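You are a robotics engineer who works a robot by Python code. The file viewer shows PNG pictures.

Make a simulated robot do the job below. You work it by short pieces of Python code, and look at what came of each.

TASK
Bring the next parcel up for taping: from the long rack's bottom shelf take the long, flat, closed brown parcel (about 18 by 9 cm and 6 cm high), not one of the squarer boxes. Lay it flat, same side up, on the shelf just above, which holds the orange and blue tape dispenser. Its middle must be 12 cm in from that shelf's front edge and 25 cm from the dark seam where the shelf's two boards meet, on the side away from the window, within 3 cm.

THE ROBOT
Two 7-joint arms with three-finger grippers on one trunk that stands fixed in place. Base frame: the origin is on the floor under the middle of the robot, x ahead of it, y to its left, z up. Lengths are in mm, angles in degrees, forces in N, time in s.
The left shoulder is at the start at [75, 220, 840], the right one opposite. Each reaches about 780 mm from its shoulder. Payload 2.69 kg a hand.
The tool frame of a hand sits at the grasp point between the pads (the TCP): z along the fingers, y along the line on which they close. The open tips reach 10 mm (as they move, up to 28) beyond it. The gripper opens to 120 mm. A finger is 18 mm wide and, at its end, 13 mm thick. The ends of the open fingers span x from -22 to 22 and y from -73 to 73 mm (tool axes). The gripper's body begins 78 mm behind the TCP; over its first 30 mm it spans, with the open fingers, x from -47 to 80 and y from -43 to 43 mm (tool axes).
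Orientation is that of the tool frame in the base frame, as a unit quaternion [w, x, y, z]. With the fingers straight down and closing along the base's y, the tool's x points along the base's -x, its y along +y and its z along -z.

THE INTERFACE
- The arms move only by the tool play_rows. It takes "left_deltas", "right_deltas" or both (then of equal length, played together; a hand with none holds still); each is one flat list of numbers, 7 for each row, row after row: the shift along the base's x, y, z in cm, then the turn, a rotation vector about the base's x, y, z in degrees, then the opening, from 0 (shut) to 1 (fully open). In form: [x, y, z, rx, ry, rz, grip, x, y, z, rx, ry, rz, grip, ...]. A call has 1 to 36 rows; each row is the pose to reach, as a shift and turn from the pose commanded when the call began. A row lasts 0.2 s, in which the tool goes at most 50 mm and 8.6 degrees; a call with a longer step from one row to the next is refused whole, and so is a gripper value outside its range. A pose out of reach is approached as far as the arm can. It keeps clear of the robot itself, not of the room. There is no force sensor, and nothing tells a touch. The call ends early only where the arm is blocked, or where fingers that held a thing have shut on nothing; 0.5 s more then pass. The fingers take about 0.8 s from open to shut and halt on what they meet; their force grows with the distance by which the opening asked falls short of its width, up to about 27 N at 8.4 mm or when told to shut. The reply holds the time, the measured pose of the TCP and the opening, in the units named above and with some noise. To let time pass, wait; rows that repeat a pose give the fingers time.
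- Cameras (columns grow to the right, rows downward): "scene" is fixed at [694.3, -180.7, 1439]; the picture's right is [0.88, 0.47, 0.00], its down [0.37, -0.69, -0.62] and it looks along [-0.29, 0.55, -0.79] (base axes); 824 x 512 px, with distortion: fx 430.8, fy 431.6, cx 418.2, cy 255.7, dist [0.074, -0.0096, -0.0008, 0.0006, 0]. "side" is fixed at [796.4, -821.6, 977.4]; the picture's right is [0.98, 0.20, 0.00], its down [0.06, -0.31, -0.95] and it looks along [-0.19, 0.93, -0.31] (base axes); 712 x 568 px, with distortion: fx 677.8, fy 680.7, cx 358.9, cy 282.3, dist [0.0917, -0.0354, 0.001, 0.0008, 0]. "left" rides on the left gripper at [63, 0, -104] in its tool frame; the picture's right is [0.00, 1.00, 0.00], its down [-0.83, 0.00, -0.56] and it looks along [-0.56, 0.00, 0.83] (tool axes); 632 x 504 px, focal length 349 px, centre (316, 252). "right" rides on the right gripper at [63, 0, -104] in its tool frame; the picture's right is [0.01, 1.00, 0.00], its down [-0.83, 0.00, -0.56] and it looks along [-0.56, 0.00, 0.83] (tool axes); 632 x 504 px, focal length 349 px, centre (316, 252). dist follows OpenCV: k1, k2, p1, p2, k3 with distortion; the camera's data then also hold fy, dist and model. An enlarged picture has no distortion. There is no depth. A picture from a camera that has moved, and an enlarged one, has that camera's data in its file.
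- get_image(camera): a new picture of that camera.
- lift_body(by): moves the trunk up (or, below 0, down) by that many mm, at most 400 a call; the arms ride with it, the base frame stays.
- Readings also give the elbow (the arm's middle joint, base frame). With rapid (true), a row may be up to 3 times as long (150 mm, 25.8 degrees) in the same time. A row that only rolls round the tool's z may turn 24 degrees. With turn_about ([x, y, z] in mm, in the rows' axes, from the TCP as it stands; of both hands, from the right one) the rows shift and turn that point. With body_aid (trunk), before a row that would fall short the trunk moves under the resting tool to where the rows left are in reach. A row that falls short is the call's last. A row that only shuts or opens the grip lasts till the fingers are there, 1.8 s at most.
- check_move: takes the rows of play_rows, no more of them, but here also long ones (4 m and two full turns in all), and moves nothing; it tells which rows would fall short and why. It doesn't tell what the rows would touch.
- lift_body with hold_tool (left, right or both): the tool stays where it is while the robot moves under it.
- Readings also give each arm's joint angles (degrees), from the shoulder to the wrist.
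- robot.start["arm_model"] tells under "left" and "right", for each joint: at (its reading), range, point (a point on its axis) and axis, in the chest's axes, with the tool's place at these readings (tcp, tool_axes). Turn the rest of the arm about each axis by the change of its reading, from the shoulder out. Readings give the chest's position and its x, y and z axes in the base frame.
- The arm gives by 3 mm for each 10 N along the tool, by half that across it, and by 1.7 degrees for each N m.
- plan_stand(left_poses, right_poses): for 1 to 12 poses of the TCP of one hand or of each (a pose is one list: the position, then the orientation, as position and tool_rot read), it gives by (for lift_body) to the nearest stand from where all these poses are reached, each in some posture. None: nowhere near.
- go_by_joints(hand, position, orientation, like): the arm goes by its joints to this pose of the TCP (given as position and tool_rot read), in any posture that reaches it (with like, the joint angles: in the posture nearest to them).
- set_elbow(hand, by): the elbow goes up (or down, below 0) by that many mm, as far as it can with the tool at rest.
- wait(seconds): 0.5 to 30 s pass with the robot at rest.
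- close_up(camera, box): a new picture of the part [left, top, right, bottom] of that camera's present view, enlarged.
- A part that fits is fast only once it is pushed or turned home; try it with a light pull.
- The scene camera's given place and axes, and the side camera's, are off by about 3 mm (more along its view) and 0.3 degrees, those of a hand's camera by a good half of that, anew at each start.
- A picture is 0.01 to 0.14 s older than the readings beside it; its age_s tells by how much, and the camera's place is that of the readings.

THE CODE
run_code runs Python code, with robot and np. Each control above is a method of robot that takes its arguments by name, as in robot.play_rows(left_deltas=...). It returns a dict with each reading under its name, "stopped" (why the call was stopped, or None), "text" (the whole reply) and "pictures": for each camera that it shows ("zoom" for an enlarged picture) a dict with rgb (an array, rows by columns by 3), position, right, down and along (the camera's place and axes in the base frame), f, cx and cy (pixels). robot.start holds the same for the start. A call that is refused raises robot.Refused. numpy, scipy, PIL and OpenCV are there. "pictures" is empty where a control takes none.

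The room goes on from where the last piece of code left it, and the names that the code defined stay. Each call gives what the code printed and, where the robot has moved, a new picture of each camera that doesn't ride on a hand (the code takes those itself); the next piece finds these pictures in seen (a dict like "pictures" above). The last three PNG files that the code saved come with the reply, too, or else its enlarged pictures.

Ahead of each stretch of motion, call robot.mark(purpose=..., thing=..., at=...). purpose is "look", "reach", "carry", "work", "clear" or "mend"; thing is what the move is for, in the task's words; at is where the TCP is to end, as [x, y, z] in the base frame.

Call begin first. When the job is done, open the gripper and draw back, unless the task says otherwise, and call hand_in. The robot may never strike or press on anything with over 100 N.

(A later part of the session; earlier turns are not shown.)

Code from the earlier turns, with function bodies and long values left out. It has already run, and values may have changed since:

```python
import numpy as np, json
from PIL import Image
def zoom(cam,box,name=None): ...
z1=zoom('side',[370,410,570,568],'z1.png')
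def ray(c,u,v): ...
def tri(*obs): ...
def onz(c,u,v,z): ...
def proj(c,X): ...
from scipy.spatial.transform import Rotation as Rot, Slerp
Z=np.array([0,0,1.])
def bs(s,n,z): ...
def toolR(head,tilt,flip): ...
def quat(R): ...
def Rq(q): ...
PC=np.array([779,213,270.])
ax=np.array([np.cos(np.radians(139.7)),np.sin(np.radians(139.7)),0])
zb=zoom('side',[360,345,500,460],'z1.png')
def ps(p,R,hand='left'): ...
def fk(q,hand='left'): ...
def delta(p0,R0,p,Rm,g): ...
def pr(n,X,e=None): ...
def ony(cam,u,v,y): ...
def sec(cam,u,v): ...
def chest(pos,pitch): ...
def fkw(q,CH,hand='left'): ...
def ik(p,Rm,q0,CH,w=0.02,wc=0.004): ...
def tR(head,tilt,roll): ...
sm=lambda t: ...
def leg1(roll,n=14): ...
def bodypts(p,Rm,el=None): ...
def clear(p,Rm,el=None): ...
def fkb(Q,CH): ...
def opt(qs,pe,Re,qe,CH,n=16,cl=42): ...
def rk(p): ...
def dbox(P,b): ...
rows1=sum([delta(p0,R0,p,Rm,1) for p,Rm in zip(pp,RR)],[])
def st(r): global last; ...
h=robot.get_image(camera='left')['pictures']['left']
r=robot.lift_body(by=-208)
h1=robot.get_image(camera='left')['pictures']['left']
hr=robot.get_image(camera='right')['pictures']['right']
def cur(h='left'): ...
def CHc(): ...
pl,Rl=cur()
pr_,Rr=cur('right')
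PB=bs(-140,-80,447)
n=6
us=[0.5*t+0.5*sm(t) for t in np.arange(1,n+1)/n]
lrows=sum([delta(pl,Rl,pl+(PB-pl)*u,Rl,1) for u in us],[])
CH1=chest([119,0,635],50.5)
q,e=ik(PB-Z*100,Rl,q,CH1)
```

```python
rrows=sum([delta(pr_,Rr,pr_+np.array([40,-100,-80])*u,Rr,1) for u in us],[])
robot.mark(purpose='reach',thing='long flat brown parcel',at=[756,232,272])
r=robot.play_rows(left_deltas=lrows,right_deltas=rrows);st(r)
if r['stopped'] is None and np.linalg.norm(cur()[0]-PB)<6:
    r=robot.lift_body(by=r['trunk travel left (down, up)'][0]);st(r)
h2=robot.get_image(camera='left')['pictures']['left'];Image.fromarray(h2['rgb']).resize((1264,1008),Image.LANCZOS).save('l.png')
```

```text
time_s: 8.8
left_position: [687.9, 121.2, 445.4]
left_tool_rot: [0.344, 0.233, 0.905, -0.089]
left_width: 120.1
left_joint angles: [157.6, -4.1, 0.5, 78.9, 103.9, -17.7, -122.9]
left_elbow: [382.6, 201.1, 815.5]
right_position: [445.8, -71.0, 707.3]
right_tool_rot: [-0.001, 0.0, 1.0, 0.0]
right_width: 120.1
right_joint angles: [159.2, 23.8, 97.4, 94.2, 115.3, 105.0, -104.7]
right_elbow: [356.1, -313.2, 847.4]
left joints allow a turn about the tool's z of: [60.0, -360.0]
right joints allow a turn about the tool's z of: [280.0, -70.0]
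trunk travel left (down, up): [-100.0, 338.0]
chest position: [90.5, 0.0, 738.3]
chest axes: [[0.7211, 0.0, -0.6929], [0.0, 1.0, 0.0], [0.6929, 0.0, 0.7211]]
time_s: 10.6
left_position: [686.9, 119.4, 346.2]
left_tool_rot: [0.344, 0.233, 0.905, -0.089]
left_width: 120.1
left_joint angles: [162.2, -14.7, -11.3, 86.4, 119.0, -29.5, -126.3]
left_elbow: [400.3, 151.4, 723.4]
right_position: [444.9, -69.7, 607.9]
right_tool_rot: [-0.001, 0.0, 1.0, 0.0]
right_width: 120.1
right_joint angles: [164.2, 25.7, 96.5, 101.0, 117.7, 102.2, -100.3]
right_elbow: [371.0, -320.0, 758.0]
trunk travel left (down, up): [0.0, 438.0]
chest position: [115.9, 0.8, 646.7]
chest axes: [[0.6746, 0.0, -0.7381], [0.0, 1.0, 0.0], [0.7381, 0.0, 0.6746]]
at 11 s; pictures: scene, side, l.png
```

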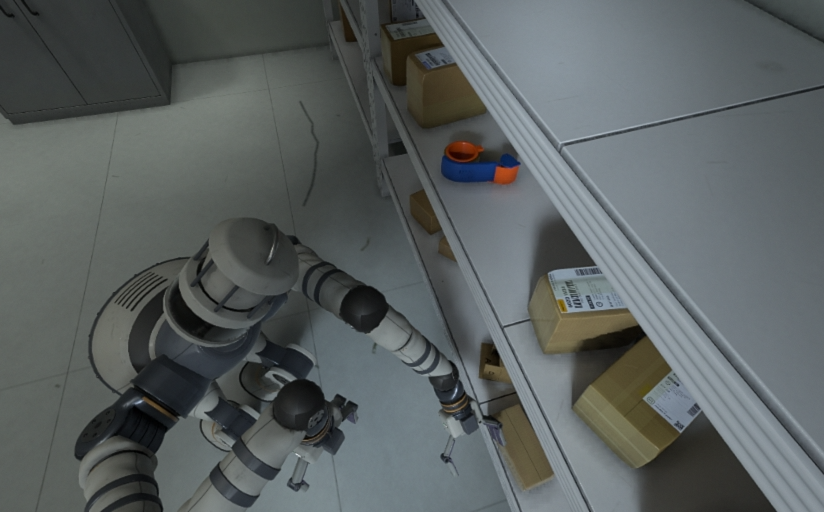

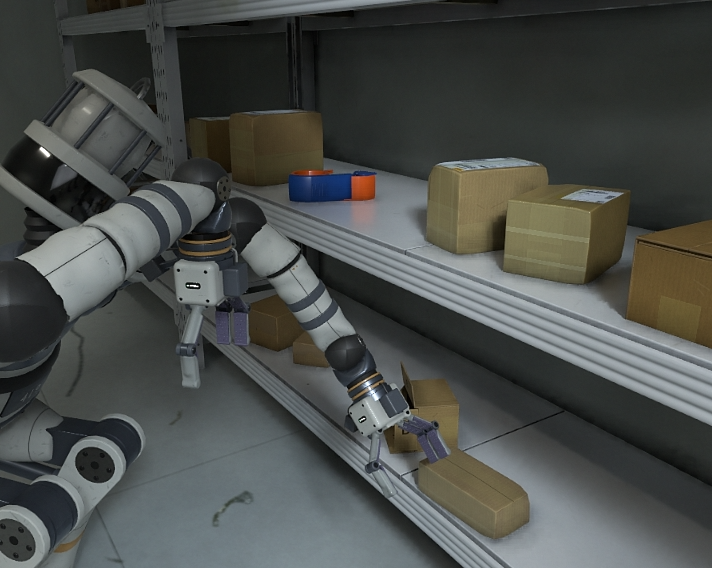

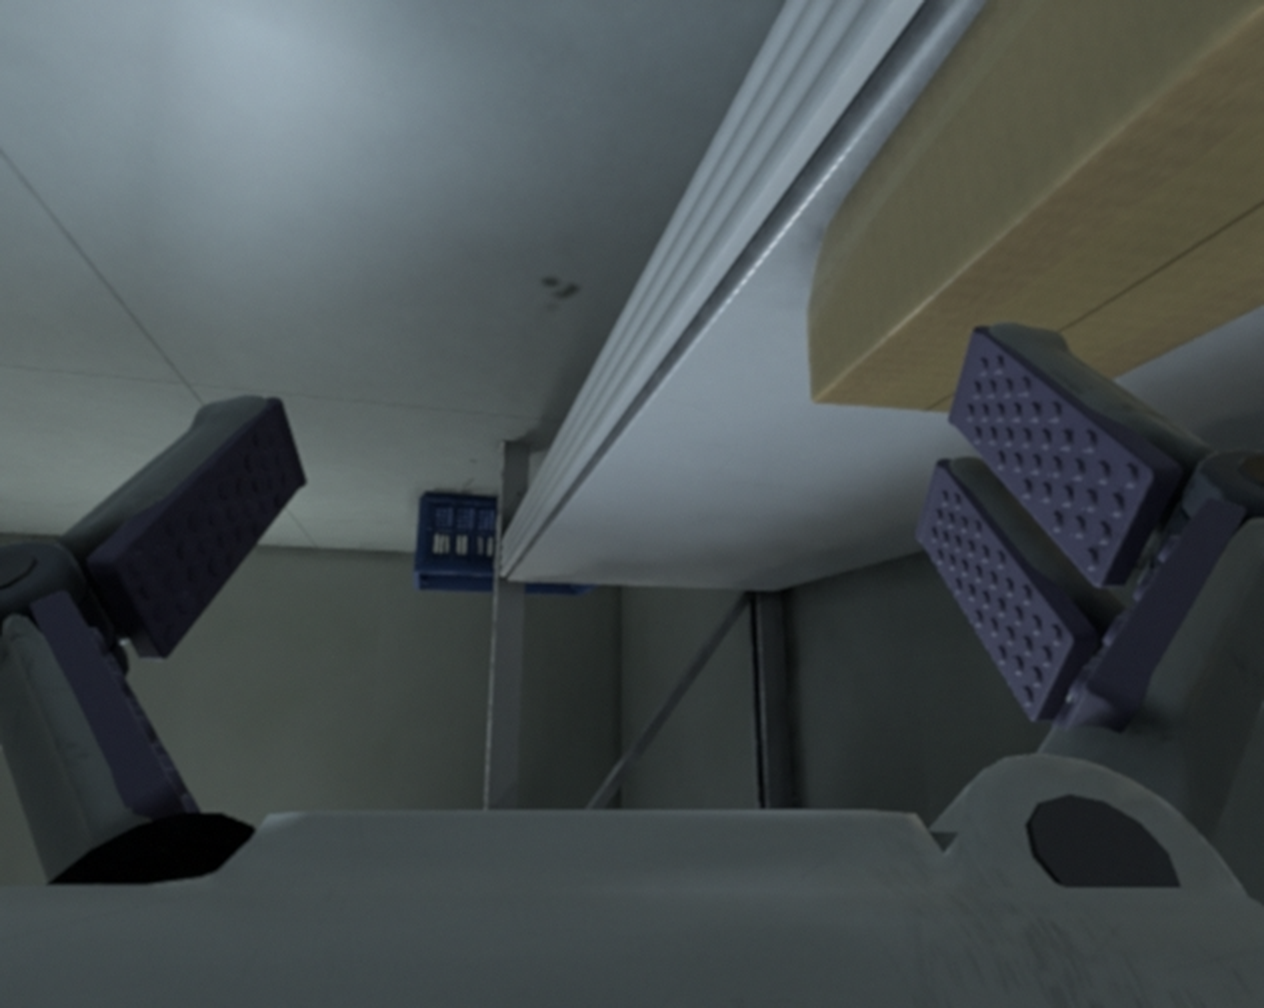

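```python
pr('near front top',*tri((h2,817/2,401/2),(h1,420,99),(z1,446,367)))
pr('hand only',*tri((h2,817/2,401/2),(h1,420,99)))
for z in (290,293,296):
    print(z,[onz(h2,u/2,v/2,z)[:2] for u,v in [(817,401),(1262,8),(928,409),(1262,203),(1262,305),(1120,373)]],onz(h1,420,99,z)[:2],onz(h1,464,106,z)[:2],onz(h1,556,1,z)[:2])
CH1=CHc();SH=fkw(last['left_joint angles'],CH1)[2][1];print(SH)
FL=np.array([[658,348,385],[660,353,355],[621,346,328],[640,352,328],[640,400,385]])
def flapclear(p,Rm):
    P,r=bodypts(p,Rm,SH+(p-Rm[:,2]*220.4-SH)*.52+Z*60)
    return int((np.linalg.norm(P[:,None]-FL[None],axis=2).min(1)-r).min())
pl,Rl=cur()
for head in (-36,-33,-30,-27):
  for off in (15,25,35):
    for tilt in (40,45):
        g=PC+ax*off+Z*2;Rm=toolR(head,tilt,0)
        t=robot.check_move(left_deltas=delta(pl,Rl,g+Z*65,Rm,1)+delta(pl,Rl,g,Rm,1))['text']
        print(head,off,tilt,round(np.linalg.norm(g-Rm[:,2]*220.4-SH)),flapclear(g,Rm),t[:110])
```

```text
near front top [817.7 123.2 287.5] rack [-229.6   12.5  287.5] [2.5, 4.1, 6.0]
hand only [806.2 123.7 291. ] rack [-221.     4.9  291. ] [0.2, 0.2]
290 [array([808.6, 123. ]), array([697.6, 215.5]), array([834.8, 154.9]), array([751.7, 227. ]), array([802.3, 237.8]), array([832.8, 210.5])] [807.8 123.7] [837.6 157.2] [755.9 222.1]
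293 [array([801.4, 124.6]), array([694. , 214.2]), array([826.8, 155.5]), array([746.4, 225.3]), array([795.3, 235.8]), array([824.8, 209.3])] [803.8 124.4] [833.2 157.4] [752.7 221.4]
296 [array([794.2, 126.3]), array([690.4, 212.9]), array([818.7, 156.2]), array([741. , 223.7]), array([788.3, 233.7]), array([816.8, 208.2])] [799.8 125.1] [828.8 157.6] [749.4 220.7]
[129.4 221.  631.9]
-36 15 40 564 25 every row is in reach
-36 15 45 559 13 every row is in reach
-36 25 40 558 19 every row is in reach
-36 25 45 553 7 every row is in reach
-36 35 40 552 13 every row is in reach
-36 35 45 548 3 every row is in reach
-33 15 40 559 29 every row is in reach
-33 15 45 554 18 every row is in reach
-33 25 40 553 23 every row is in reach
-33 25 45 548 13 every row is in reach
-33 35 40 547 17 every row is in reach
-33 35 45 542 9 every row is in reach
-30 15 40 555 34 every row is in reach
-30 15 45 549 24 every row is in reach
-30 25 40 548 27 every row is in reach
-30 25 45 543 19 every row is in reach
-30 35 40 542 22 every row is in reach
-30 35 45 537 15 every row is in reach
-27 15 40 550 38 every row is in reach
-27 15 45 544 30 every row is in reach
-27 25 40 544 33 every row is in reach
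-27 25 45 538 25 every row is in reach
-27 35 40 538 25 every row is in reach
-27 35 45 532 22 every row is in reach
at 11 s; pictures: scene, side
```

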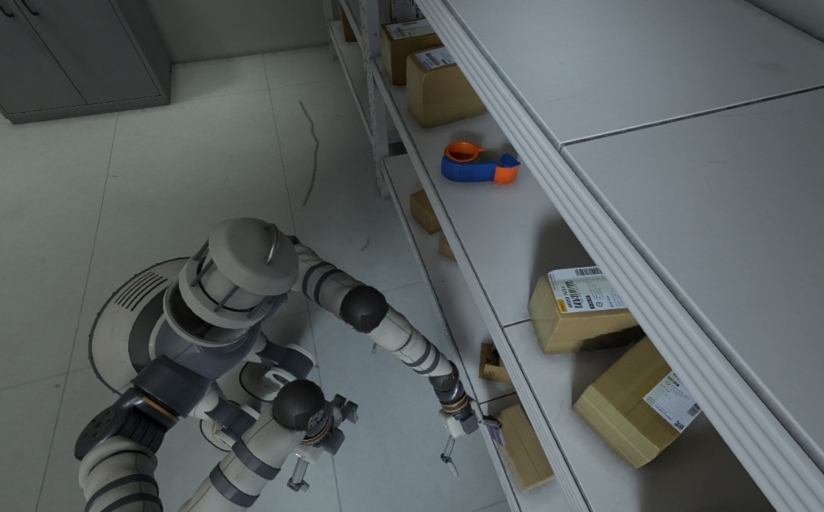

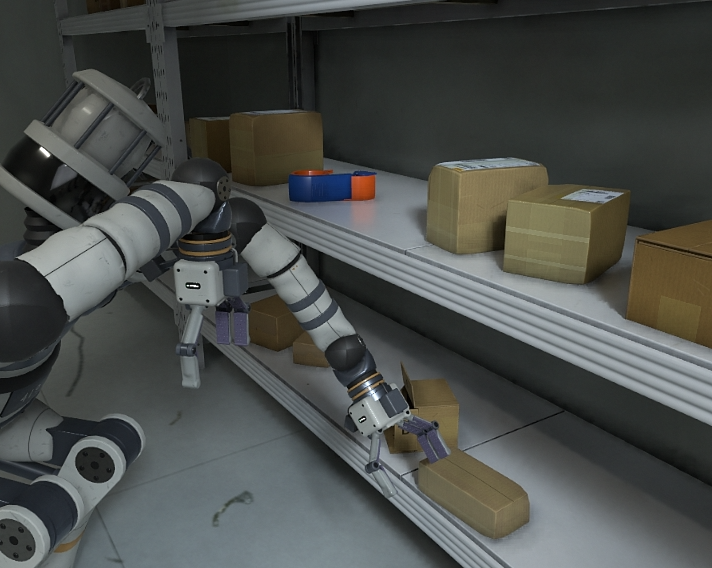

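```python
PC=np.array([768,213,270.]);G=PC+ax*14;RG=toolR(-33,42,0)
print(G,np.linalg.norm(G-RG[:,2]*220.4-SH),flapclear(G,RG))
def interpR(Ra,Rb,u):return Rot.from_rotvec(Rot.from_matrix(Rb@Ra.T).as_rotvec()*u).as_matrix()@Ra
def ease(n):return [0.5*t+0.5*sm(t) for t in np.arange(1,n+1)/n]
pl,Rl=cur();PG=G+Z*62
rows=sum([delta(pl,Rl,pl+(PG-pl)*np.array([u,u,u**4]),interpR(Rl,RG,u),1) for u in ease(6)],[])
c=robot.check_move(left_deltas=rows)['text'];print(c,clear(PG,RG,np.array([420,190,650.])))
if c.startswith('every'):
    robot.mark(purpose='reach',thing='long flat brown parcel',at=[float(v) for v in G])
    st(robot.play_rows(left_deltas=rows))
h3=robot.get_image(camera='left')['pictures']['left'];Image.fromarray(h3['rgb']).resize((1264,1008),Image.LANCZOS).save('l.png')
zs=zoom('side',[330,330,570,560],'z1.png')
```

```text
[757.3 222.1 270. ] 547.8591774835247 24
every row is in reach {'sh0': 74, 'sh1': 35, 'sh2': 384, 'box': 119, 'disp': 317}
time_s: 12.2
left_position: [759.1, 222.7, 332.2]
left_tool_rot: [0.345, 0.265, 0.895, -0.1]
left_width: 120.1
left_joint angles: [146.0, 1.7, -17.9, 51.4, 83.4, -37.8, -98.6]
left_elbow: [423.1, 241.2, 649.5]
right_position: [445.0, -69.6, 607.6]
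right_tool_rot: [-0.001, 0.0, 1.0, 0.0]
right_width: 120.1
right_joint angles: [164.1, 25.8, 96.5, 101.0, 117.6, 102.2, -100.3]
right_elbow: [371.0, -320.0, 758.0]
left joints allow a turn about the tool's z of: [70.0, -270.0]
trunk travel left (down, up): [0.0, 438.0]
chest position: [115.9, 0.8, 646.7]
chest axes: [[0.6746, 0.0, -0.7382], [0.0, 1.0, 0.0], [0.7382, 0.0, 0.6746]]
side [330, 330, 570, 560] (571, 712, 3) {'position': array([ 796.4, -821.6,  977.4]), 'right': array([1. , 0.2, 0. ]), 'down': array([ 0.1, -0.3, -0.9]), 'along': array([-0.2,  0.9, -0.3]), 'f': 1716.7, 'cx': 127.6, 'cy': -119.1, 'age_s': 0.067}
at 12 s; pictures: scene, side, l.png, z1.png
```

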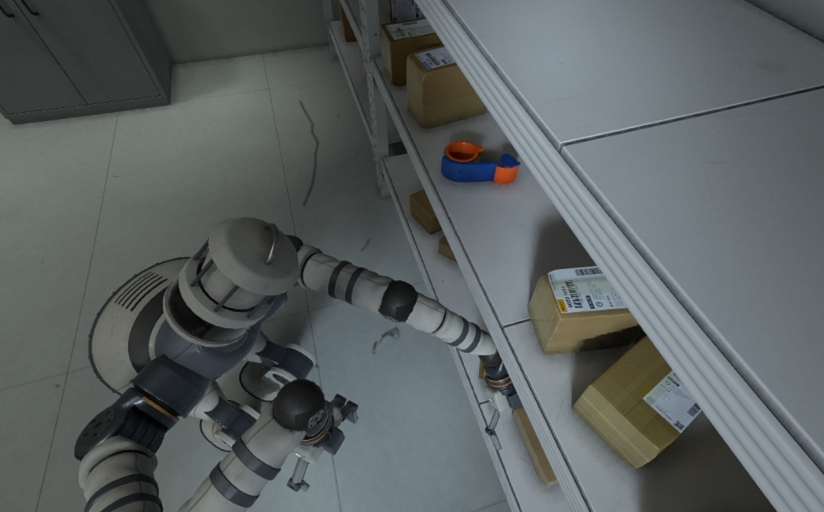

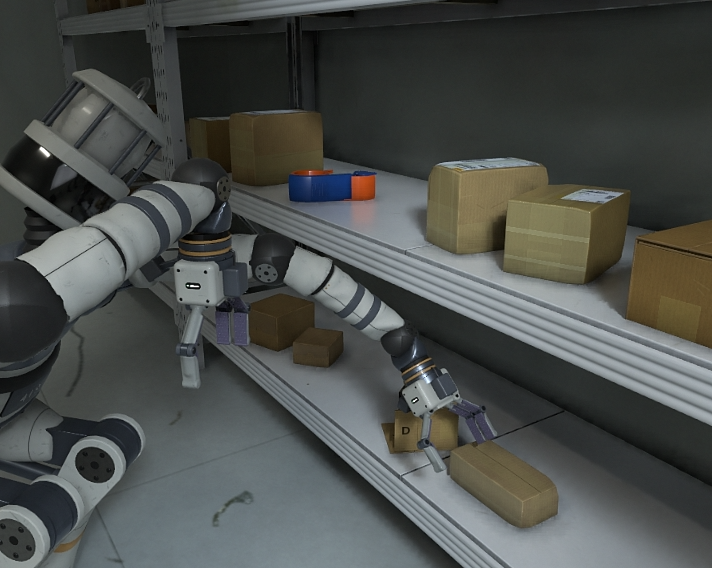

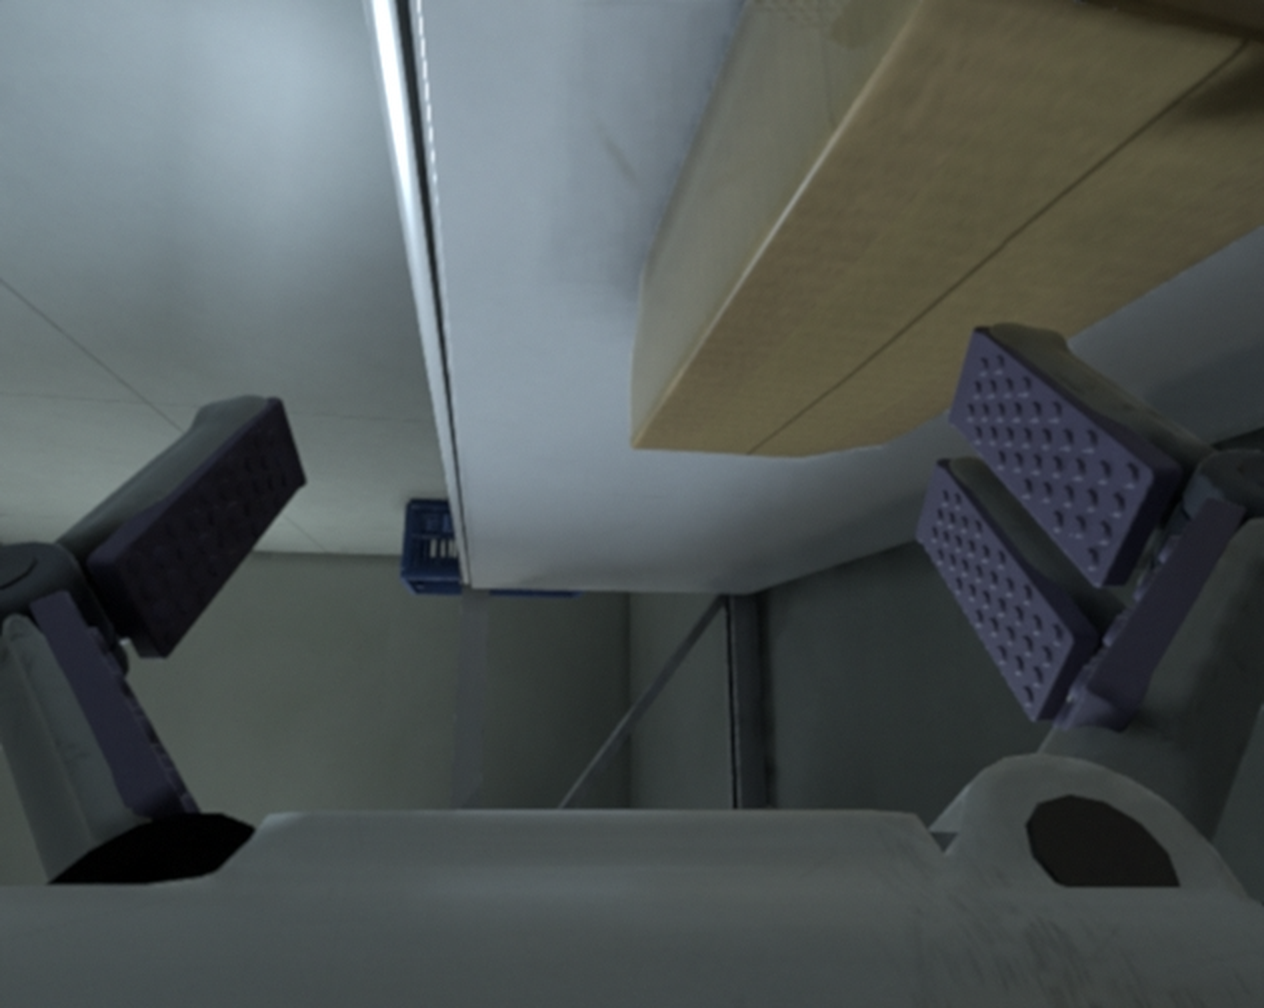

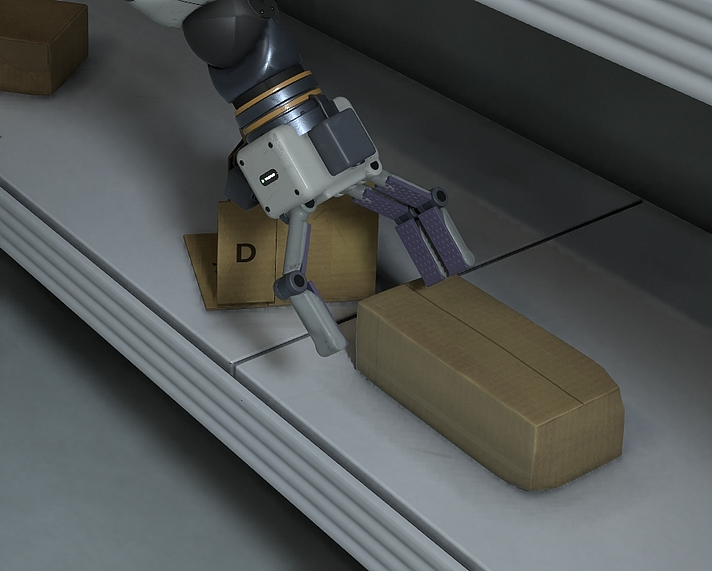

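```python
pl,Rl=cur()
for t in ([22,60,10],[-22,60,10],[0,-66,10]):
    X=pl+Rl@np.array(t,float);print(X,proj(zs,X),proj(h3,X)*2)
pr('near front top',*tri((h3,635/2,447/2),(zs,536,426)))
pr('line near',*tri((h3,749/2,453/2),(zs,583,404)))
pr('line far',*tri((h3,1247/2,42/2),(zs,407,284)))
for z in (289,292,295):
    print(z,[onz(h3,u/2,v/2,z)[:2] for u,v in [(635,447),(920,5),(749,453),(1247,42),(1262,228),(1075,335)]])
    print('  side',[onz(zs,u,v,z)[:2] for u,v in [(536,426),(583,404),(407,284),(358,303)]],'before',[onz(z1,u,v,z)[:2] for u,v in [(446,367),(511,330),(240,163),(176,195)]])
print('open box',onz(zs,206,309,234),onz(zb,157,538,234),onz(zs,183,234,234),onz(zb,111,390,234))
hr=robot.get_image(camera='right')['pictures']['right'];Image.fromarray(hr['rgb']).resize((1264,1008),Image.LANCZOS).save('r.png')
zc=zoom('scene',[440,340,600,500],'z2.png')
```

```text
[783.7 278.4 310.3] [421.2 292.7] [995.1 330.8]
[811.  260.5 339.8] [461.8 273.6] [934.1 540.6]
[728.9 163.7 324.5] [330.7 356.7] [284.4 450.1]
near front top [861.1 159.5 289.3] rack [-234.7   68.9  289.3] [4.1, 4.1]
line near [892.3 189.6 289.1] rack [-235.7  112.2  289.1] [4.4, 4.4]
line far [770.3 315.3 289. ] rack [-60.5 115.5 289. ] [4.7, 4.7]
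289 [array([852.6, 161.7]), array([735.1, 278.4]), array([881.2, 191.4]), array([763.4, 311.9]), array([814.5, 320.5]), array([843.1, 291.1])]
  side [array([863.7, 165.8]), array([894.8, 196.6]), array([772.3, 323.5]), array([738.5, 289.9])] before [array([821.2, 129.6]), array([849.9, 163.1]), array([714.6, 277.6]), array([686. , 241.7])]
292 [array([845.2, 166.5]), array([732.2, 278.7]), array([872.7, 195. ]), array([759.4, 310.9]), array([808.6, 319.2]), array([836. , 290.9])]
  side [array([863.4, 161.5]), array([894.4, 192.2]), array([772.4, 318.6]), array([738.7, 285.1])] before [array([821.1, 125.4]), array([849.7, 158.8]), array([715. , 272.8]), array([686.5, 237.1])]
295 [array([837.7, 171.3]), array([729.3, 278.9]), array([864.1, 198.7]), array([755.5, 309.9]), array([802.6, 317.8]), array([828.9, 290.7])]
  side [array([863.2, 157.2]), array([894. , 187.8]), array([772.5, 313.6]), array([739. , 280.2])] before [array([821. , 121.3]), array([849.4, 154.5]), array([715.3, 268. ]), array([686.9, 232.5])]
open box [617.2 345.7 234. ] [617.6 345.2 234. ] [579.3 456.6 234. ] [579.7 455.4 234. ]
scene [440, 340, 600, 500] (511, 824, 3) {'position': array([ 694.3, -180.7, 1439. ]), 'right': array([0.9, 0.5, 0. ]), 'down': array([ 0.4, -0.7, -0.6]), 'along': array([-0.3,  0.5, -0.8]), 'f': 1411.3, 'cx': 83.8, 'cy': -271.8, 'age_s': 0.075}
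at 12 s; pictures: r.png, z2.png
```

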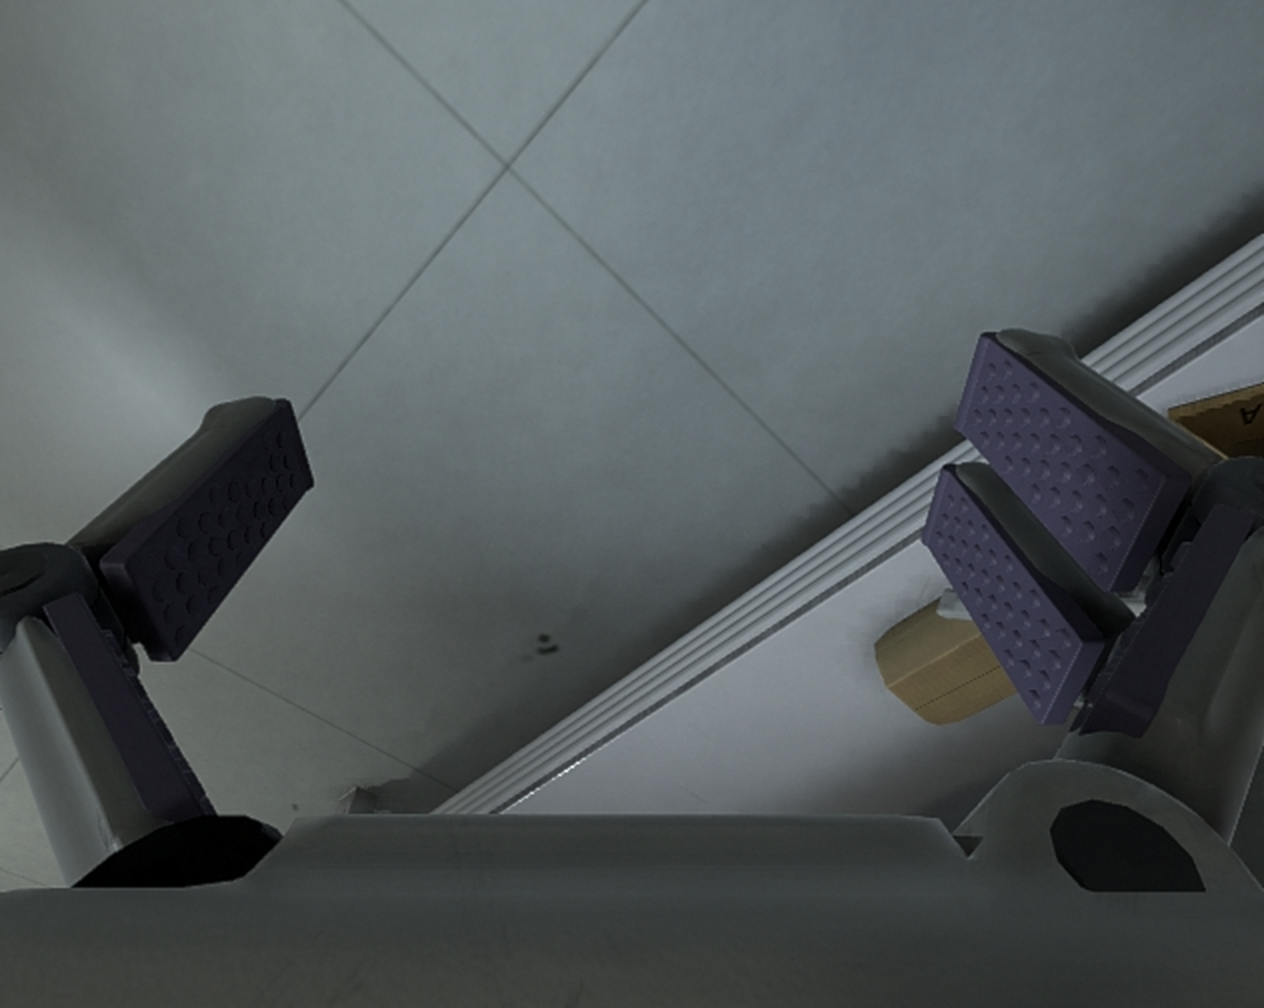

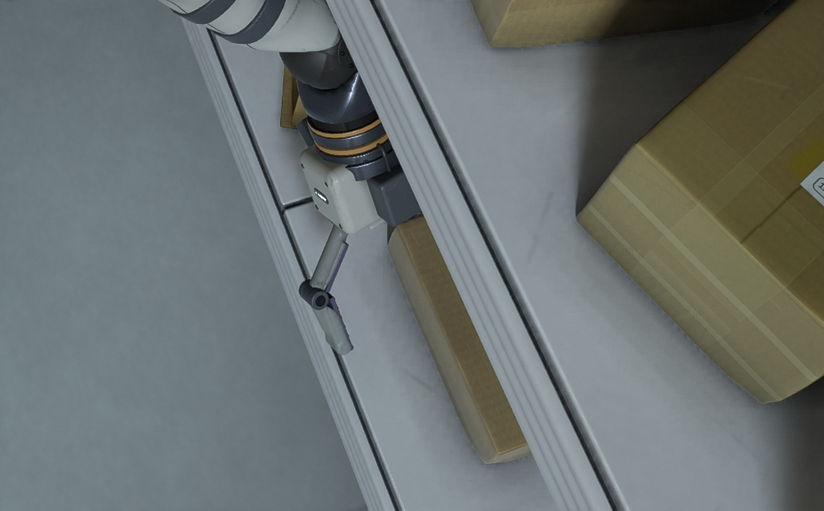

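```python
from scipy.optimize import minimize
PC=np.array([825.5,251,259.5]);hd=np.radians(134.4);ax=np.array([np.cos(hd),np.sin(hd),0]);an=np.array([ax[1],-ax[0],0])
PM=np.array([ax,an,Z]).T
def sdf(P,c,M,half):
    d=np.abs((P-c)@M)-half;return np.linalg.norm(np.maximum(d,0),axis=-1)+np.minimum(d.max(-1),0)
bx=np.array([np.cos(np.radians(19)),np.sin(np.radians(19)),0]);by=np.cross(Z,bx)
H0=np.array([658,354,0.])
OB=[H0+bx*a+by*b+Z*z for a in np.linspace(-42,88,14) for b in (0,) for z in np.linspace(235,327,10)]+[H0+bx*a+by*b+Z*327 for a in np.linspace(0,88,9) for b in np.linspace(0,113,10)]+[H0+by*b+Z*(327+50*t)-bx*7*t for b in np.linspace(0,113,12) for t in np.linspace(0,1,7)]
OB=np.array(OB)
def hand_sdf(P,p,Rm):
    T=(P-p)@Rm;I=np.eye(3)
    d=[sdf(T,np.array([0,0,-111.]),I,np.array([29,44,33.])),sdf(T,np.array([-35,0,-112.]),I,np.array([13,22,21.])),
       np.linalg.norm(T-[66,0,-109],axis=-1)-21]
    zc=np.clip(T[...,2],-220,-150);d.append(np.linalg.norm(T-np.stack([0*zc,0*zc,zc],-1),axis=-1)-35)
    w=p-Rm[:,2]*220.4;e=SH+(w-SH)*.52+Z*25;t=np.clip((P-w)@(e-w)/((e-w)@(e-w)),0,1)
    d.append(np.linalg.norm(P-w-t[...,None]*(e-w),axis=-1)-41)
    return np.min(d,0)
def fingpts(w=120,ext=0):
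    F=[[x,w/2+y,z+ext] for x in(-22,22) for y in(0,13) for z in np.linspace(-45,10,12)]
    T=[[x,-w/2-y,z+ext] for x in(-9,9) for y in(0,13) for z in np.linspace(-45,10,12)]
    Lk=[[x*k,s*(w/2*(1-t)+18*t),(-45+ext)*(1-t)-80*t] for s,k in((1,22),(-1,9)) for x in(-1,1) for t in np.linspace(0,1,8)]
    return np.array(F+T+Lk+[[x,y,-78] for x in(-29,29) for y in(-44,0,44)]+[[60,0,-88],[82,14,-102],[82,-14,-102]],float)
FP=fingpts()
def pose(x):
    Rm=Rot.from_rotvec(-ax*np.radians(x[5])).as_matrix()@toolR(x[3],x[4],0)
    return PC+PM@x[:3],Rm
def met(x):
    p,Rm=pose(x);P=FP@Rm.T+p
    f=(p+Rm@np.array([13,60,5.])-PC)@PM;f2=(p+Rm@np.array([-13,60,5.])-PC)@PM;t=(p+Rm@np.array([0,-60,5.])-PC)@PM
    return dict(reach=np.linalg.norm(p-Rm[:,2]*220.4-SH),par=sdf(P,PC,PM,np.array([88,44,28.5])),shelf=P[:,2].min()-231,ob=hand_sdf(OB,p,Rm).min(),mis=np.degrees(np.arccos(Rm[:,1]@an)),f=f,f2=f2,t=t)
def solve(fa,fz,reach=558,ob=12,seed=0):
    best=None;rng=np.random.default_rng(seed)
    for k in range(5):
        x0=np.array([45,0,15,-25,45,8.])+rng.normal(size=6)*5
        def con(x):
            m=met(x);return np.r_[reach-m['reach'],m['par']-4,m['shelf']-12,m['ob']-ob,fa-m['f'][0],fz-m['f'][2],fz-m['t'][2]]
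        r=minimize(lambda x:met(x)['mis'],x0,constraints={'type':'ineq','fun':con},method='SLSQP',options={'maxiter':120})
        v=con(r.x).min();sc_=r.fun-50*min(v,0)
        if best is None or sc_<best[0]:best=(sc_,r.x,v)
    return best
for reach in (558,562):
  for fa in (76,60,45):
    for fz in (20,10):
        s_,x,v=solve(fa,fz,reach);m_=met(x)
        print(reach,fa,fz,'viol %.1f'%v,x,{k:(np.round(w.min(),1) if k=='par' else np.round(w,1)) for k,w in m_.items()})
```

```text
558 76 20 viol -0.0 [ 44.1   0.8  23.2 -23.2  41.2   9.7] {'reach': np.float64(558.0), 'par': np.float64(4.0), 'shelf': np.float64(27.1), 'ob': np.float64(12.0), 'mis': np.float64(24.3), 'f': array([73. , 55.1, 20. ]), 'f2': array([54.9, 59.6, 38.1]), 't': array([ 18.2, -52. ,  10.4])}
558 76 10 viol -0.0 [ 46.4  -0.3  12.  -22.5  40.8  10.7] {'reach': np.float64(558.0), 'par': np.float64(4.0), 'shelf': np.float64(14.9), 'ob': np.float64(12.0), 'mis': np.float64(25.3), 'f': array([76. , 53.7,  9.7]), 'f2': array([57.9, 58.2, 27.8]), 't': array([ 19.8, -52.5,  -1.7])}
558 60 20 viol -2.2 [ 35.4   2.2  16.3 -27.2  43.7  16.7] {'reach': np.float64(559.1), 'par': np.float64(4.0), 'shelf': np.float64(12.0), 'ob': np.float64(9.8), 'mis': np.float64(24.7), 'f': array([60. , 58.5, 20. ]), 'f2': array([42.2, 59.1, 39. ]), 't': array([ 13.1, -50.2,  -3.3])}
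558 60 10 viol -9.8 [ 42.7   1.6  12.9 -25.   42.   13.9] {'reach': np.float64(558.2), 'par': np.float64(4.0), 'shelf': np.float64(12.0), 'ob': np.float64(9.4), 'mis': np.float64(24.7), 'f': array([69.8, 56.9, 13.8]), 'f2': array([51.7, 59.4, 32.3]), 't': array([ 18.5, -50.9,  -3.8])}
558 45 20 viol -6.9 [ 24.2   1.2  16.1 -28.3  44.9  17. ] {'reach': np.float64(564.9), 'par': np.float64(4.0), 'shelf': np.float64(11.4), 'ob': np.float64(12.0), 'mis': np.float64(24.0), 'f': array([47.4, 58.1, 20.2]), 'f2': array([29.9, 58. , 39.3]), 't': array([  3. , -51.6,  -3.7])}
558 45 10 viol -16.1 [ 31.2   0.   10.8 -29.7  40.3  11.6] {'reach': np.float64(574.1), 'par': np.float64(1.2), 'shelf': np.float64(12.0), 'ob': np.float64(15.4), 'mis': np.float64(19.6), 'f': array([54.1, 57.2, 10.1]), 'f2': array([35. , 59.2, 27.7]), 't': array([ 11.7, -54.9,  -4.3])}
562 76 20 viol -0.0 [ 35.9   0.9  19.2 -27.8  43.   13.6] {'reach': np.float64(562.0), 'par': np.float64(4.0), 'shelf': np.float64(18.2), 'ob': np.float64(12.0), 'mis': np.float64(22.3), 'f': array([60. , 57.5, 20. ]), 'f2': array([41.9, 59. , 38.6]), 't': array([ 14.3, -52.8,   2.4])}
562 76 10 viol -0.0 [ 44.3   0.7  12.7 -23.5  40.3  10.1] {'reach': np.float64(562.0), 'par': np.float64(4.0), 'shelf': np.float64(16.1), 'ob': np.float64(12.0), 'mis': np.float64(24.2), 'f': array([73. , 55.1, 10. ]), 'f2': array([54.7, 59.5, 27.9]), 't': array([ 18.7, -52.2,  -0.6])}
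562 60 20 viol -0.0 [ 35.9   0.9  19.2 -27.8  43.   13.6] {'reach': np.float64(562.0), 'par': np.float64(4.0), 'shelf': np.float64(18.3), 'ob': np.float64(12.0), 'mis': np.float64(22.3), 'f': array([60. , 57.5, 20. ]), 'f2': array([41.9, 59. , 38.6]), 't': array([ 14.3, -52.8,   2.4])}
562 60 10 viol -7.2 [ 41.    2.6  12.4 -26.   41.9  13.3] {'reach': np.float64(562.0), 'par': np.float64(3.7), 'shelf': np.float64(12.0), 'ob': np.float64(8.9), 'mis': np.float64(23.6), 'f': array([67.2, 58.4, 12.9]), 'f2': array([48.9, 60.7, 31.3]), 't': array([ 17.8, -50.5,  -4. ])}
562 45 20 viol -4.5 [ 21.9   1.   16.3 -28.5  44.9  16.6] {'reach': np.float64(566.5), 'par': np.float64(4.0), 'shelf': np.float64(12.0), 'ob': np.float64(13.1), 'mis': np.float64(23.7), 'f': array([45., 58., 20.]), 'f2': array([27.4, 58. , 39.1]), 't': array([  0.8, -51.9,  -3.2])}
562 45 10 viol -12.5 [ 30.9   0.3  10.8 -29.8  40.3  11.6] {'reach': np.float64(574.5), 'par': np.float64(1.5), 'shelf': np.float64(12.0), 'ob': np.float64(15.4), 'mis': np.float64(19.5), 'f': array([53.7, 57.5, 10.1]), 'f2': array([34.6, 59.4, 27.7]), 't': array([ 11.5, -54.7,  -4.3])}
at 12 s; pictures: none, as the robot has not moved
```

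```python
HALF=np.array([88,44,28.5])
def solve2(lean,cov,reach=559,ob=13):
    best=None;rng=np.random.default_rng(1)
    for k in range(4):
        x0=np.array([48,0,15,-24,41,4.])+rng.normal(size=6)*2
        def con(y):
            x=np.r_[y[:5],lean];m=met(x);p,Rm=pose(x)
            c=(PC+PM@[88,44,28.5-cov]-p)@Rm
            up=Rot.from_rotvec(-ax*np.radians(lean)).apply(Z)
            sw=np.concatenate([sdf(FP@Rm.T+p+up*h,PC,PM,HALF) for h in (0,8,16,24)])
            return np.r_[reach-m['reach'],sw-y[5],60-c[1]-y[5],m['shelf']-12,m['ob']-ob,22-c[0],-c[2]-3]
        r=minimize(lambda y:-y[5],x0,constraints={'type':'ineq','fun':con},method='SLSQP',options={'maxiter':150})
        v=con(r.x).min();sc_=r.fun-50*min(v,0)
        if best is None or sc_<best[0]:best=(sc_,r.x,v)
    return best
SOL={}
for cov in (8,14):
  for lean in (0,4,8,12):
    s_,y,v=solve2(lean,cov);x=np.r_[y[:5],lean];m_=met(x);SOL[cov,lean]=x
    print(cov,lean,'viol %.1f clr %.1f'%(v,y[5]),x,'reach %.0f ob %.0f'%(m_['reach'],m_['ob']),m_['f'],m_['t'])
```

```text
8 0 viol -0.0 clr 7.7 [ 74.1 -10.4   3.8 -10.1  32.9   0. ] reach 559 ob 13 [115.6  33.7  -7.4] [ 37.1 -57.6  -0.4]
8 4 viol -0.0 clr 3.8 [ 49.2  -0.1  26.8 -19.3  40.8   4. ] reach 559 ob 13 [81.7 51.5 18.1] [ 19.7 -52.1  19.3]
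8 8 viol -0.0 clr 4.3 [ 47.8   0.3  25.6 -21.4  38.3   8. ] reach 559 ob 13 [78.8 53.3 20.9] [ 20.4 -52.1  14.3]
8 12 viol -0.0 clr 3.9 [ 46.1   1.   18.3 -23.3  37.4  12. ] reach 559 ob 13 [75.7 55.  17.6] [ 20.5 -51.4   3.1]
14 0 viol -0.0 clr 5.1 [ 64.2  -6.1   4.9 -12.5  37.9   0. ] reach 559 ob 13 [103.   40.3  -7. ] [ 28.9 -54.6   1. ]
14 4 viol -0.0 clr 3.4 [ 49.2  -0.1  20.9 -18.9  41.9   4. ] reach 559 ob 13 [81.8 51.4 12.1] [ 19.2 -51.8  13.6]
14 8 viol -0.0 clr 3.6 [ 47.    0.7  19.1 -21.   40.3   8. ] reach 559 ob 13 [78.1 53.7 14.2] [ 19.2 -51.5   7.9]
14 12 viol -0.0 clr 3.7 [ 50.4   0.3  13.9 -22.   35.3  12. ] reach 559 ob 13 [81.6 53.4 13.4] [ 23.7 -51.5  -1.3]
at 12 s; pictures: none, as the robot has not moved
```

```python
for z in (228,231,234):
    print(z,'h1',[rk(onz(h1,u,v,z))[:2] for u,v in [(400,42),(345,130)]],'h2',[rk(onz(h2,u/2,v/2,z))[:2] for u,v in [(835,165),(740,285)]],'h3',[rk(onz(h3,u/2,v/2,z))[:2] for u,v in [(420,30),(433,170)]])
    print('   bottom edge',[((onz(h3,u/2,v/2,z)-PC)@PM)[:2] for u,v in [(745,3),(700,125),(660,232)]])
for z in (286,288,290,292):
    print(z,'top edge',[((onz(h3,u/2,v/2,z)-PC)@PM)[:2] for u,v in [(920,5),(790,207),(635,447)]],'back',[((onz(h3,u/2,v/2,z)-PC)@PM)[:2] for u,v in [(1262,228),(1075,335)]])
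pr('corner hand+right',*tri((h3,635/2,447/2),(hr,885/2,688/2)))
pr('corner hand+scene',*tri((h3,635/2,447/2),(zc,494,455)))
```

```text
228 h1 [array([-224.9,   -8.2]), array([-371.2,   -9.1])] h2 [array([-186.5,   -4.3]), array([-255.9,   -4.8])] h3 [array([-133.6,   -2.6]), array([-177.8,   -2.9])]
   bottom edge [array([ 30.6, -44. ]), array([ -3.5, -43. ]), array([-48.6, -41.9])]
231 h1 [array([-222.3,   -9.8]), array([-367. ,  -10.8])] h2 [array([-183.4,   -6.4]), array([-251.5,   -7. ])] h3 [array([-130.8,   -2.2]), array([-174.1,   -2.4])]
   bottom edge [array([ 32.9, -45.1]), array([ -0.4, -44.1]), array([-44.5, -43.1])]
234 h1 [array([-219.8,  -11.4]), array([-362.8,  -12.4])] h2 [array([-180.3,   -8.5]), array([-247.1,   -9.1])] h3 [array([-127.9,   -1.8]), array([-170.3,   -2. ])]
   bottom edge [array([ 35.3, -46.2]), array([  2.7, -45.2]), array([-40.4, -44.2])]
286 top edge [array([ 80.6, -43.5]), array([ 41.9, -43. ]), array([-91.4, -41.2])] back [array([54.2, 46. ]), array([11.6, 45.8])]
288 top edge [array([ 82.1, -44.8]), array([ 44.3, -44.2]), array([-85.6, -42.5])] back [array([56.3, 42.5]), array([14.8, 42.4])]
290 top edge [array([ 83.6, -46. ]), array([ 46.7, -45.5]), array([-79.9, -43.8])] back [array([58.4, 39.1]), array([18. , 38.9])]
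292 top edge [array([ 85. , -47.3]), array([ 49.2, -46.7]), array([-74.1, -45.1])] back [array([60.6, 35.6]), array([21.2, 35.4])]
corner hand+right [861.2 156.7 286.4] rack [-236.7   67.   286.4] [0.8, 0.8]
corner hand+scene [856.4 159.3 287.5] rack [-231.5   65.4  287.5] [0.0, 0.0]
at 12 s; pictures: none, as the robot has not moved
```

```python
pl,Rl=cur();RD=toolR(-25,42,0)
tip=PC+ax*36+an*4;tip[2]=287-4
PD=tip-RD@np.array([22,61,10.]);print(PD,np.linalg.norm(PD-RD[:,2]*220.4-SH),hand_sdf(OB,PD,RD).min())
rows=sum([delta(pl,Rl,pl+(PD-pl)*np.array([u,u,w]),interpR(Rl,RD,u),1) for u,w in [(.45,.15),(.85,.42),(1,.68),(1,.87),(1,1)]],[])
c=robot.check_move(left_deltas=rows)['text'];print(c)
if c.startswith('every'):
    robot.mark(purpose='mend',thing='long flat brown parcel, shifted out of gripping reach',at=[float(v) for v in PD])
    st(robot.play_rows(left_deltas=rows))
p_,R_=cur();print('tip',p_+R_@[22,61,10.],np.degrees(Rot.from_matrix(R_@RD.T).as_rotvec()))
h4=robot.get_image(camera='left')['pictures']['left'];Image.fromarray(h4['rgb']).resize((1264,1008),Image.LANCZOS).save('l.png')
zs=zoom('side',[400,380,570,530],'z1.png')
zh=zoom('left',[430,110,590,240],'z2.png')
```

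```text
[786.1 220.2 305.2] 551.3376235931756 62.920228709598646
every row is in reach
time_s: 13.6
left_position: [787.4, 221.2, 309.5]
left_tool_rot: [0.354, 0.204, 0.91, -0.071]
left_width: 120.3
left_joint angles: [137.0, -0.1, -21.9, 36.8, 80.2, -32.3, -81.4]
left_elbow: [421.4, 229.0, 602.9]
right_position: [444.5, -69.9, 607.9]
right_tool_rot: [-0.001, 0.0, 1.0, 0.0]
right_width: 120.1
right_joint angles: [164.1, 25.8, 96.5, 101.0, 117.6, 102.2, -100.3]
right_elbow: [371.0, -320.0, 758.0]
left joints allow a turn about the tool's z of: [90.0, -250.0]
trunk travel left (down, up): [0.0, 438.0]
chest position: [115.0, 0.2, 647.4]
chest axes: [[0.6753, 0.0002, -0.7376], [0.0, 1.0, 0.0003], [0.7376, -0.0002, 0.6753]]
tip [804.6 280.8 288.2] [ 0.7 -0.7  0.1]
side [400, 380, 570, 530] (571, 712, 3) {'position': array([ 796.4, -821.6,  977.4]), 'right': array([1. , 0.2, 0. ]), 'down': array([ 0.1, -0.3, -0.9]), 'along': array([-0.2,  0.9, -0.3]), 'f': 2625.2, 'cx': -126.9, 'cy': -372.4, 'age_s': 0.072}
left [430, 110, 590, 240] (504, 632, 3) {'position': array([680.5, 270.5, 344.2]), 'right': array([0.4, 0.9, 0. ]), 'down': array([ 0.2, -0.1,  1. ]), 'along': array([ 0.9, -0.4, -0.2]), 'f': 1353.9, 'cx': -436.1, 'cy': 550.5, 'age_s': 0.076}
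at 14 s; pictures: scene, side, l.png, z1.png, z2.png
```

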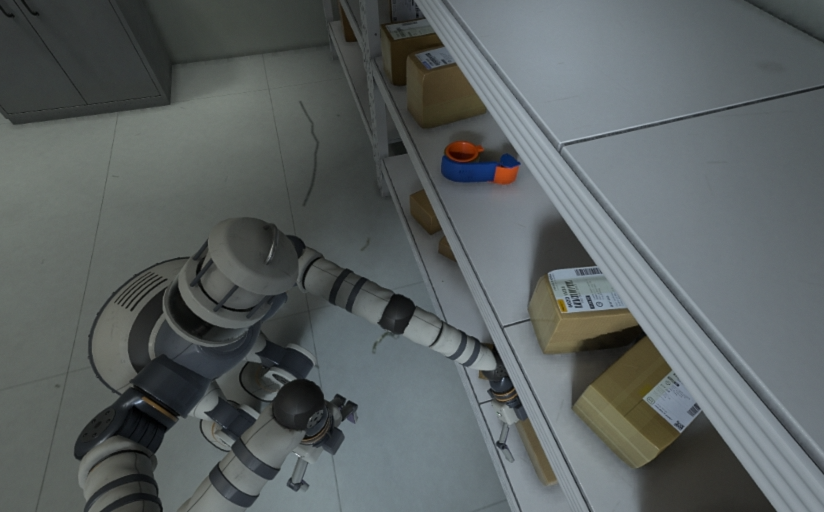

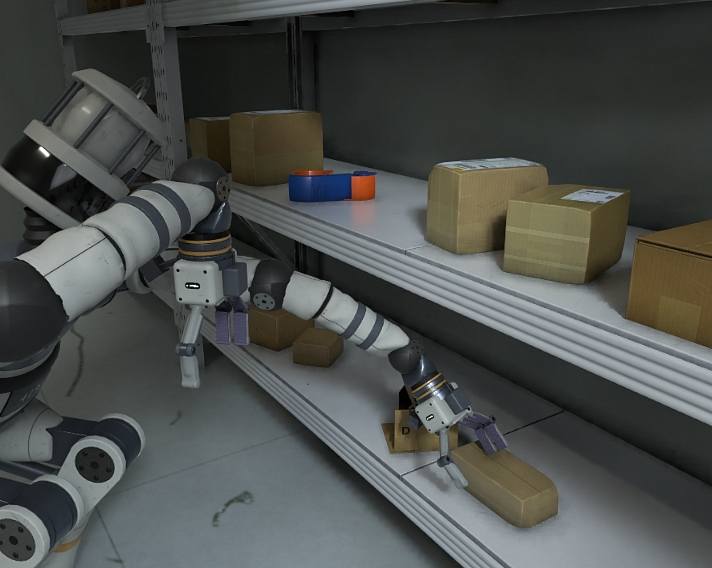

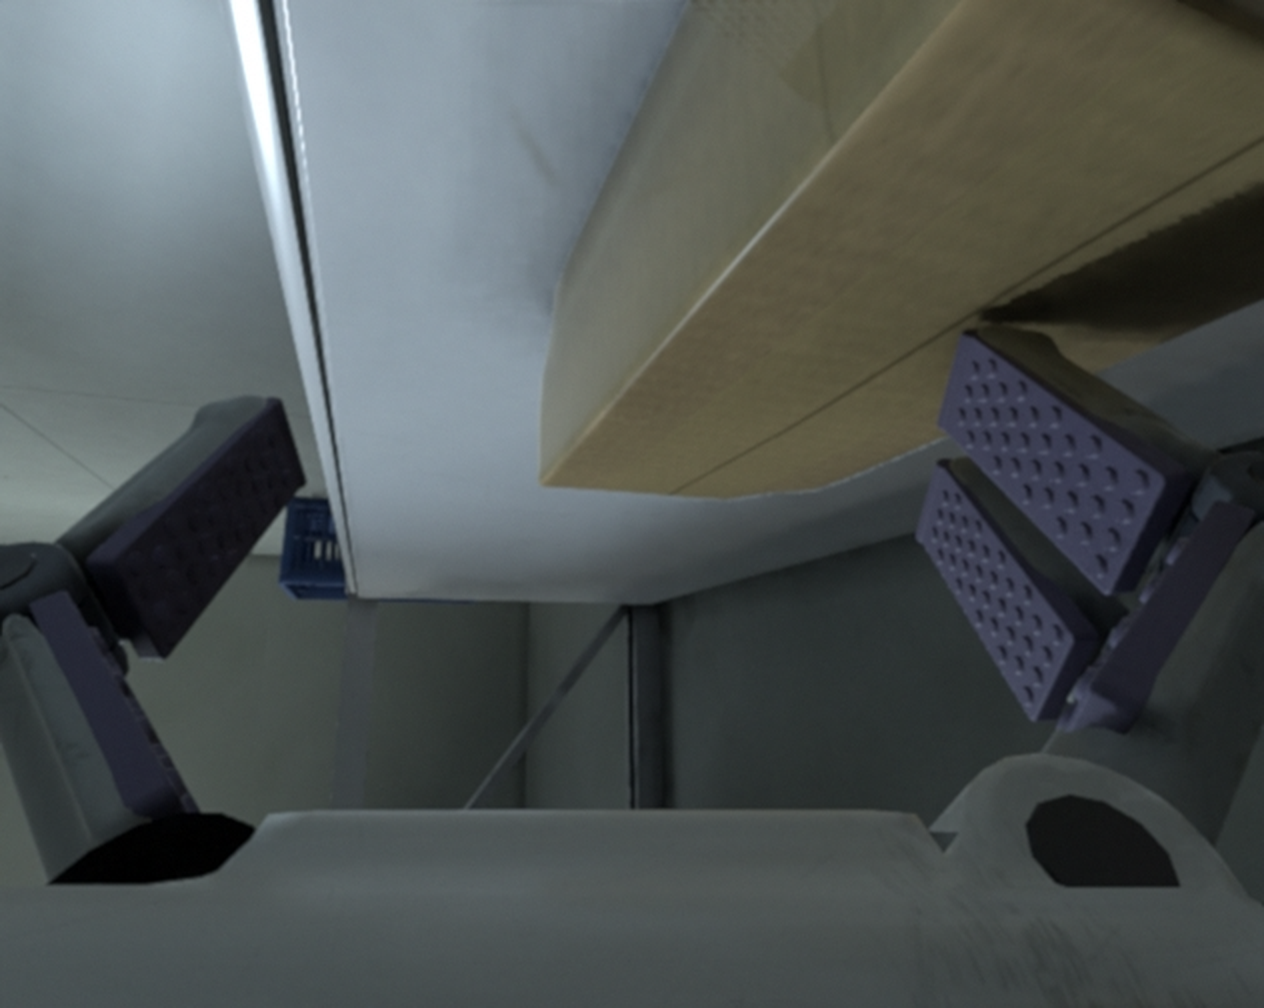

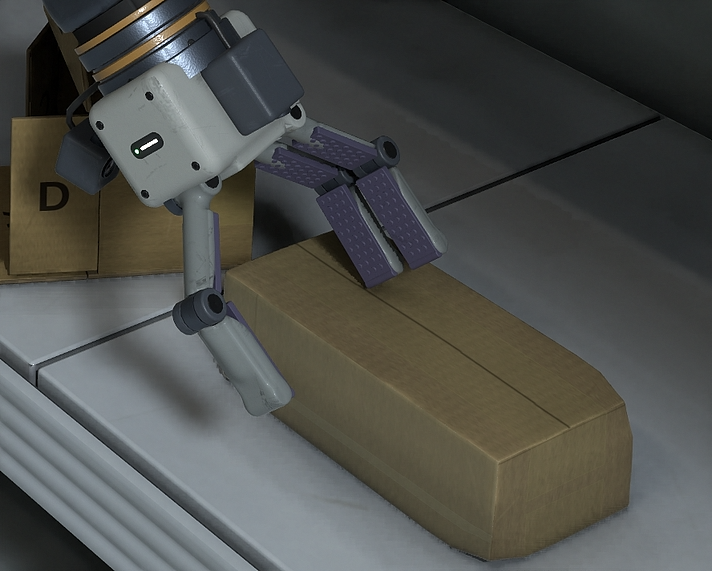

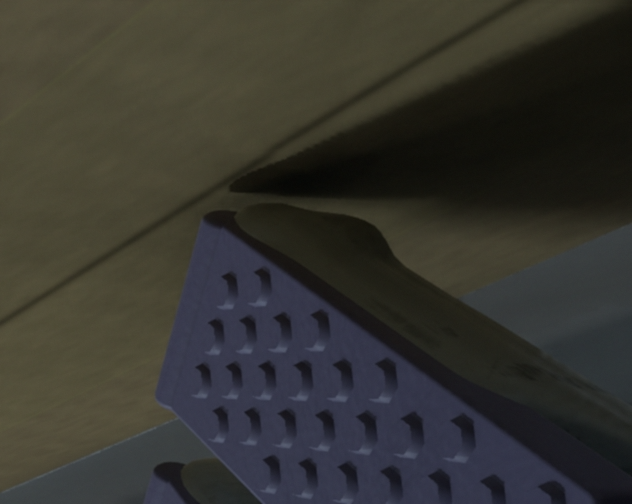

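```python
D=np.array([-60,-40,0.])
rows=sum([[float(v) for v in D*u/10]+[0,0,0,1] for u in ease(7)],[])
robot.mark(purpose='mend',thing='long flat brown parcel, drawn back into reach',at=[float(v) for v in PD+D])
st(robot.play_rows(left_deltas=rows))
p_,R_=cur();print('tip',p_+R_@[22,61,10.],np.degrees(Rot.from_matrix(R_@RD.T).as_rotvec()))
h5=robot.get_image(camera='left')['pictures']['left'];Image.fromarray(h5['rgb']).resize((1264,1008),Image.LANCZOS).save('l.png')
zs=zoom('side',[370,380,570,550],'z1.png')
zc=zoom('scene',[440,340,600,500],'z2.png')
```

```text
time_s: 15.4
left_position: [728.1, 182.0, 310.3]
left_tool_rot: [0.357, 0.206, 0.909, -0.067]
left_width: 120.0
left_joint angles: [151.9, -2.7, -8.5, 70.6, 109.2, -23.4, -124.2]
left_elbow: [417.8, 214.2, 677.5]
right_position: [444.6, -69.7, 607.8]
right_tool_rot: [-0.001, 0.0, 1.0, 0.0]
right_width: 120.1
right_joint angles: [164.1, 25.7, 96.5, 101.0, 117.7, 102.2, -100.3]
right_elbow: [371.0, -320.0, 758.0]
left joints allow a turn about the tool's z of: [60.0, -360.0]
trunk travel left (down, up): [0.0, 438.0]
chest position: [115.2, 0.3, 647.0]
chest axes: [[0.6753, 0.0002, -0.7375], [0.0, 1.0, 0.0002], [0.7375, -0.0001, 0.6753]]
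tip [745.5 241.8 289.6] [ 1.1 -1.1  0. ]
side [370, 380, 570, 550] (571, 712, 3) {'position': array([ 796.4, -821.6,  977.4]), 'right': array([1. , 0.2, 0. ]), 'down': array([ 0.1, -0.3, -0.9]), 'along': array([-0.2,  0.9, -0.3]), 'f': 2321.0, 'cx': -20.2, 'cy': -329.2, 'age_s': 0.094}
scene [440, 340, 600, 500] (511, 824, 3) {'position': array([ 694.3, -180.7, 1439. ]), 'right': array([0.9, 0.5, 0. ]), 'down': array([ 0.4, -0.7, -0.6]), 'along': array([-0.3,  0.5, -0.8]), 'f': 1411.3, 'cx': 83.8, 'cy': -271.8, 'age_s': 0.07}
at 15 s; pictures: scene, side, l.png, z1.png, z2.png
```

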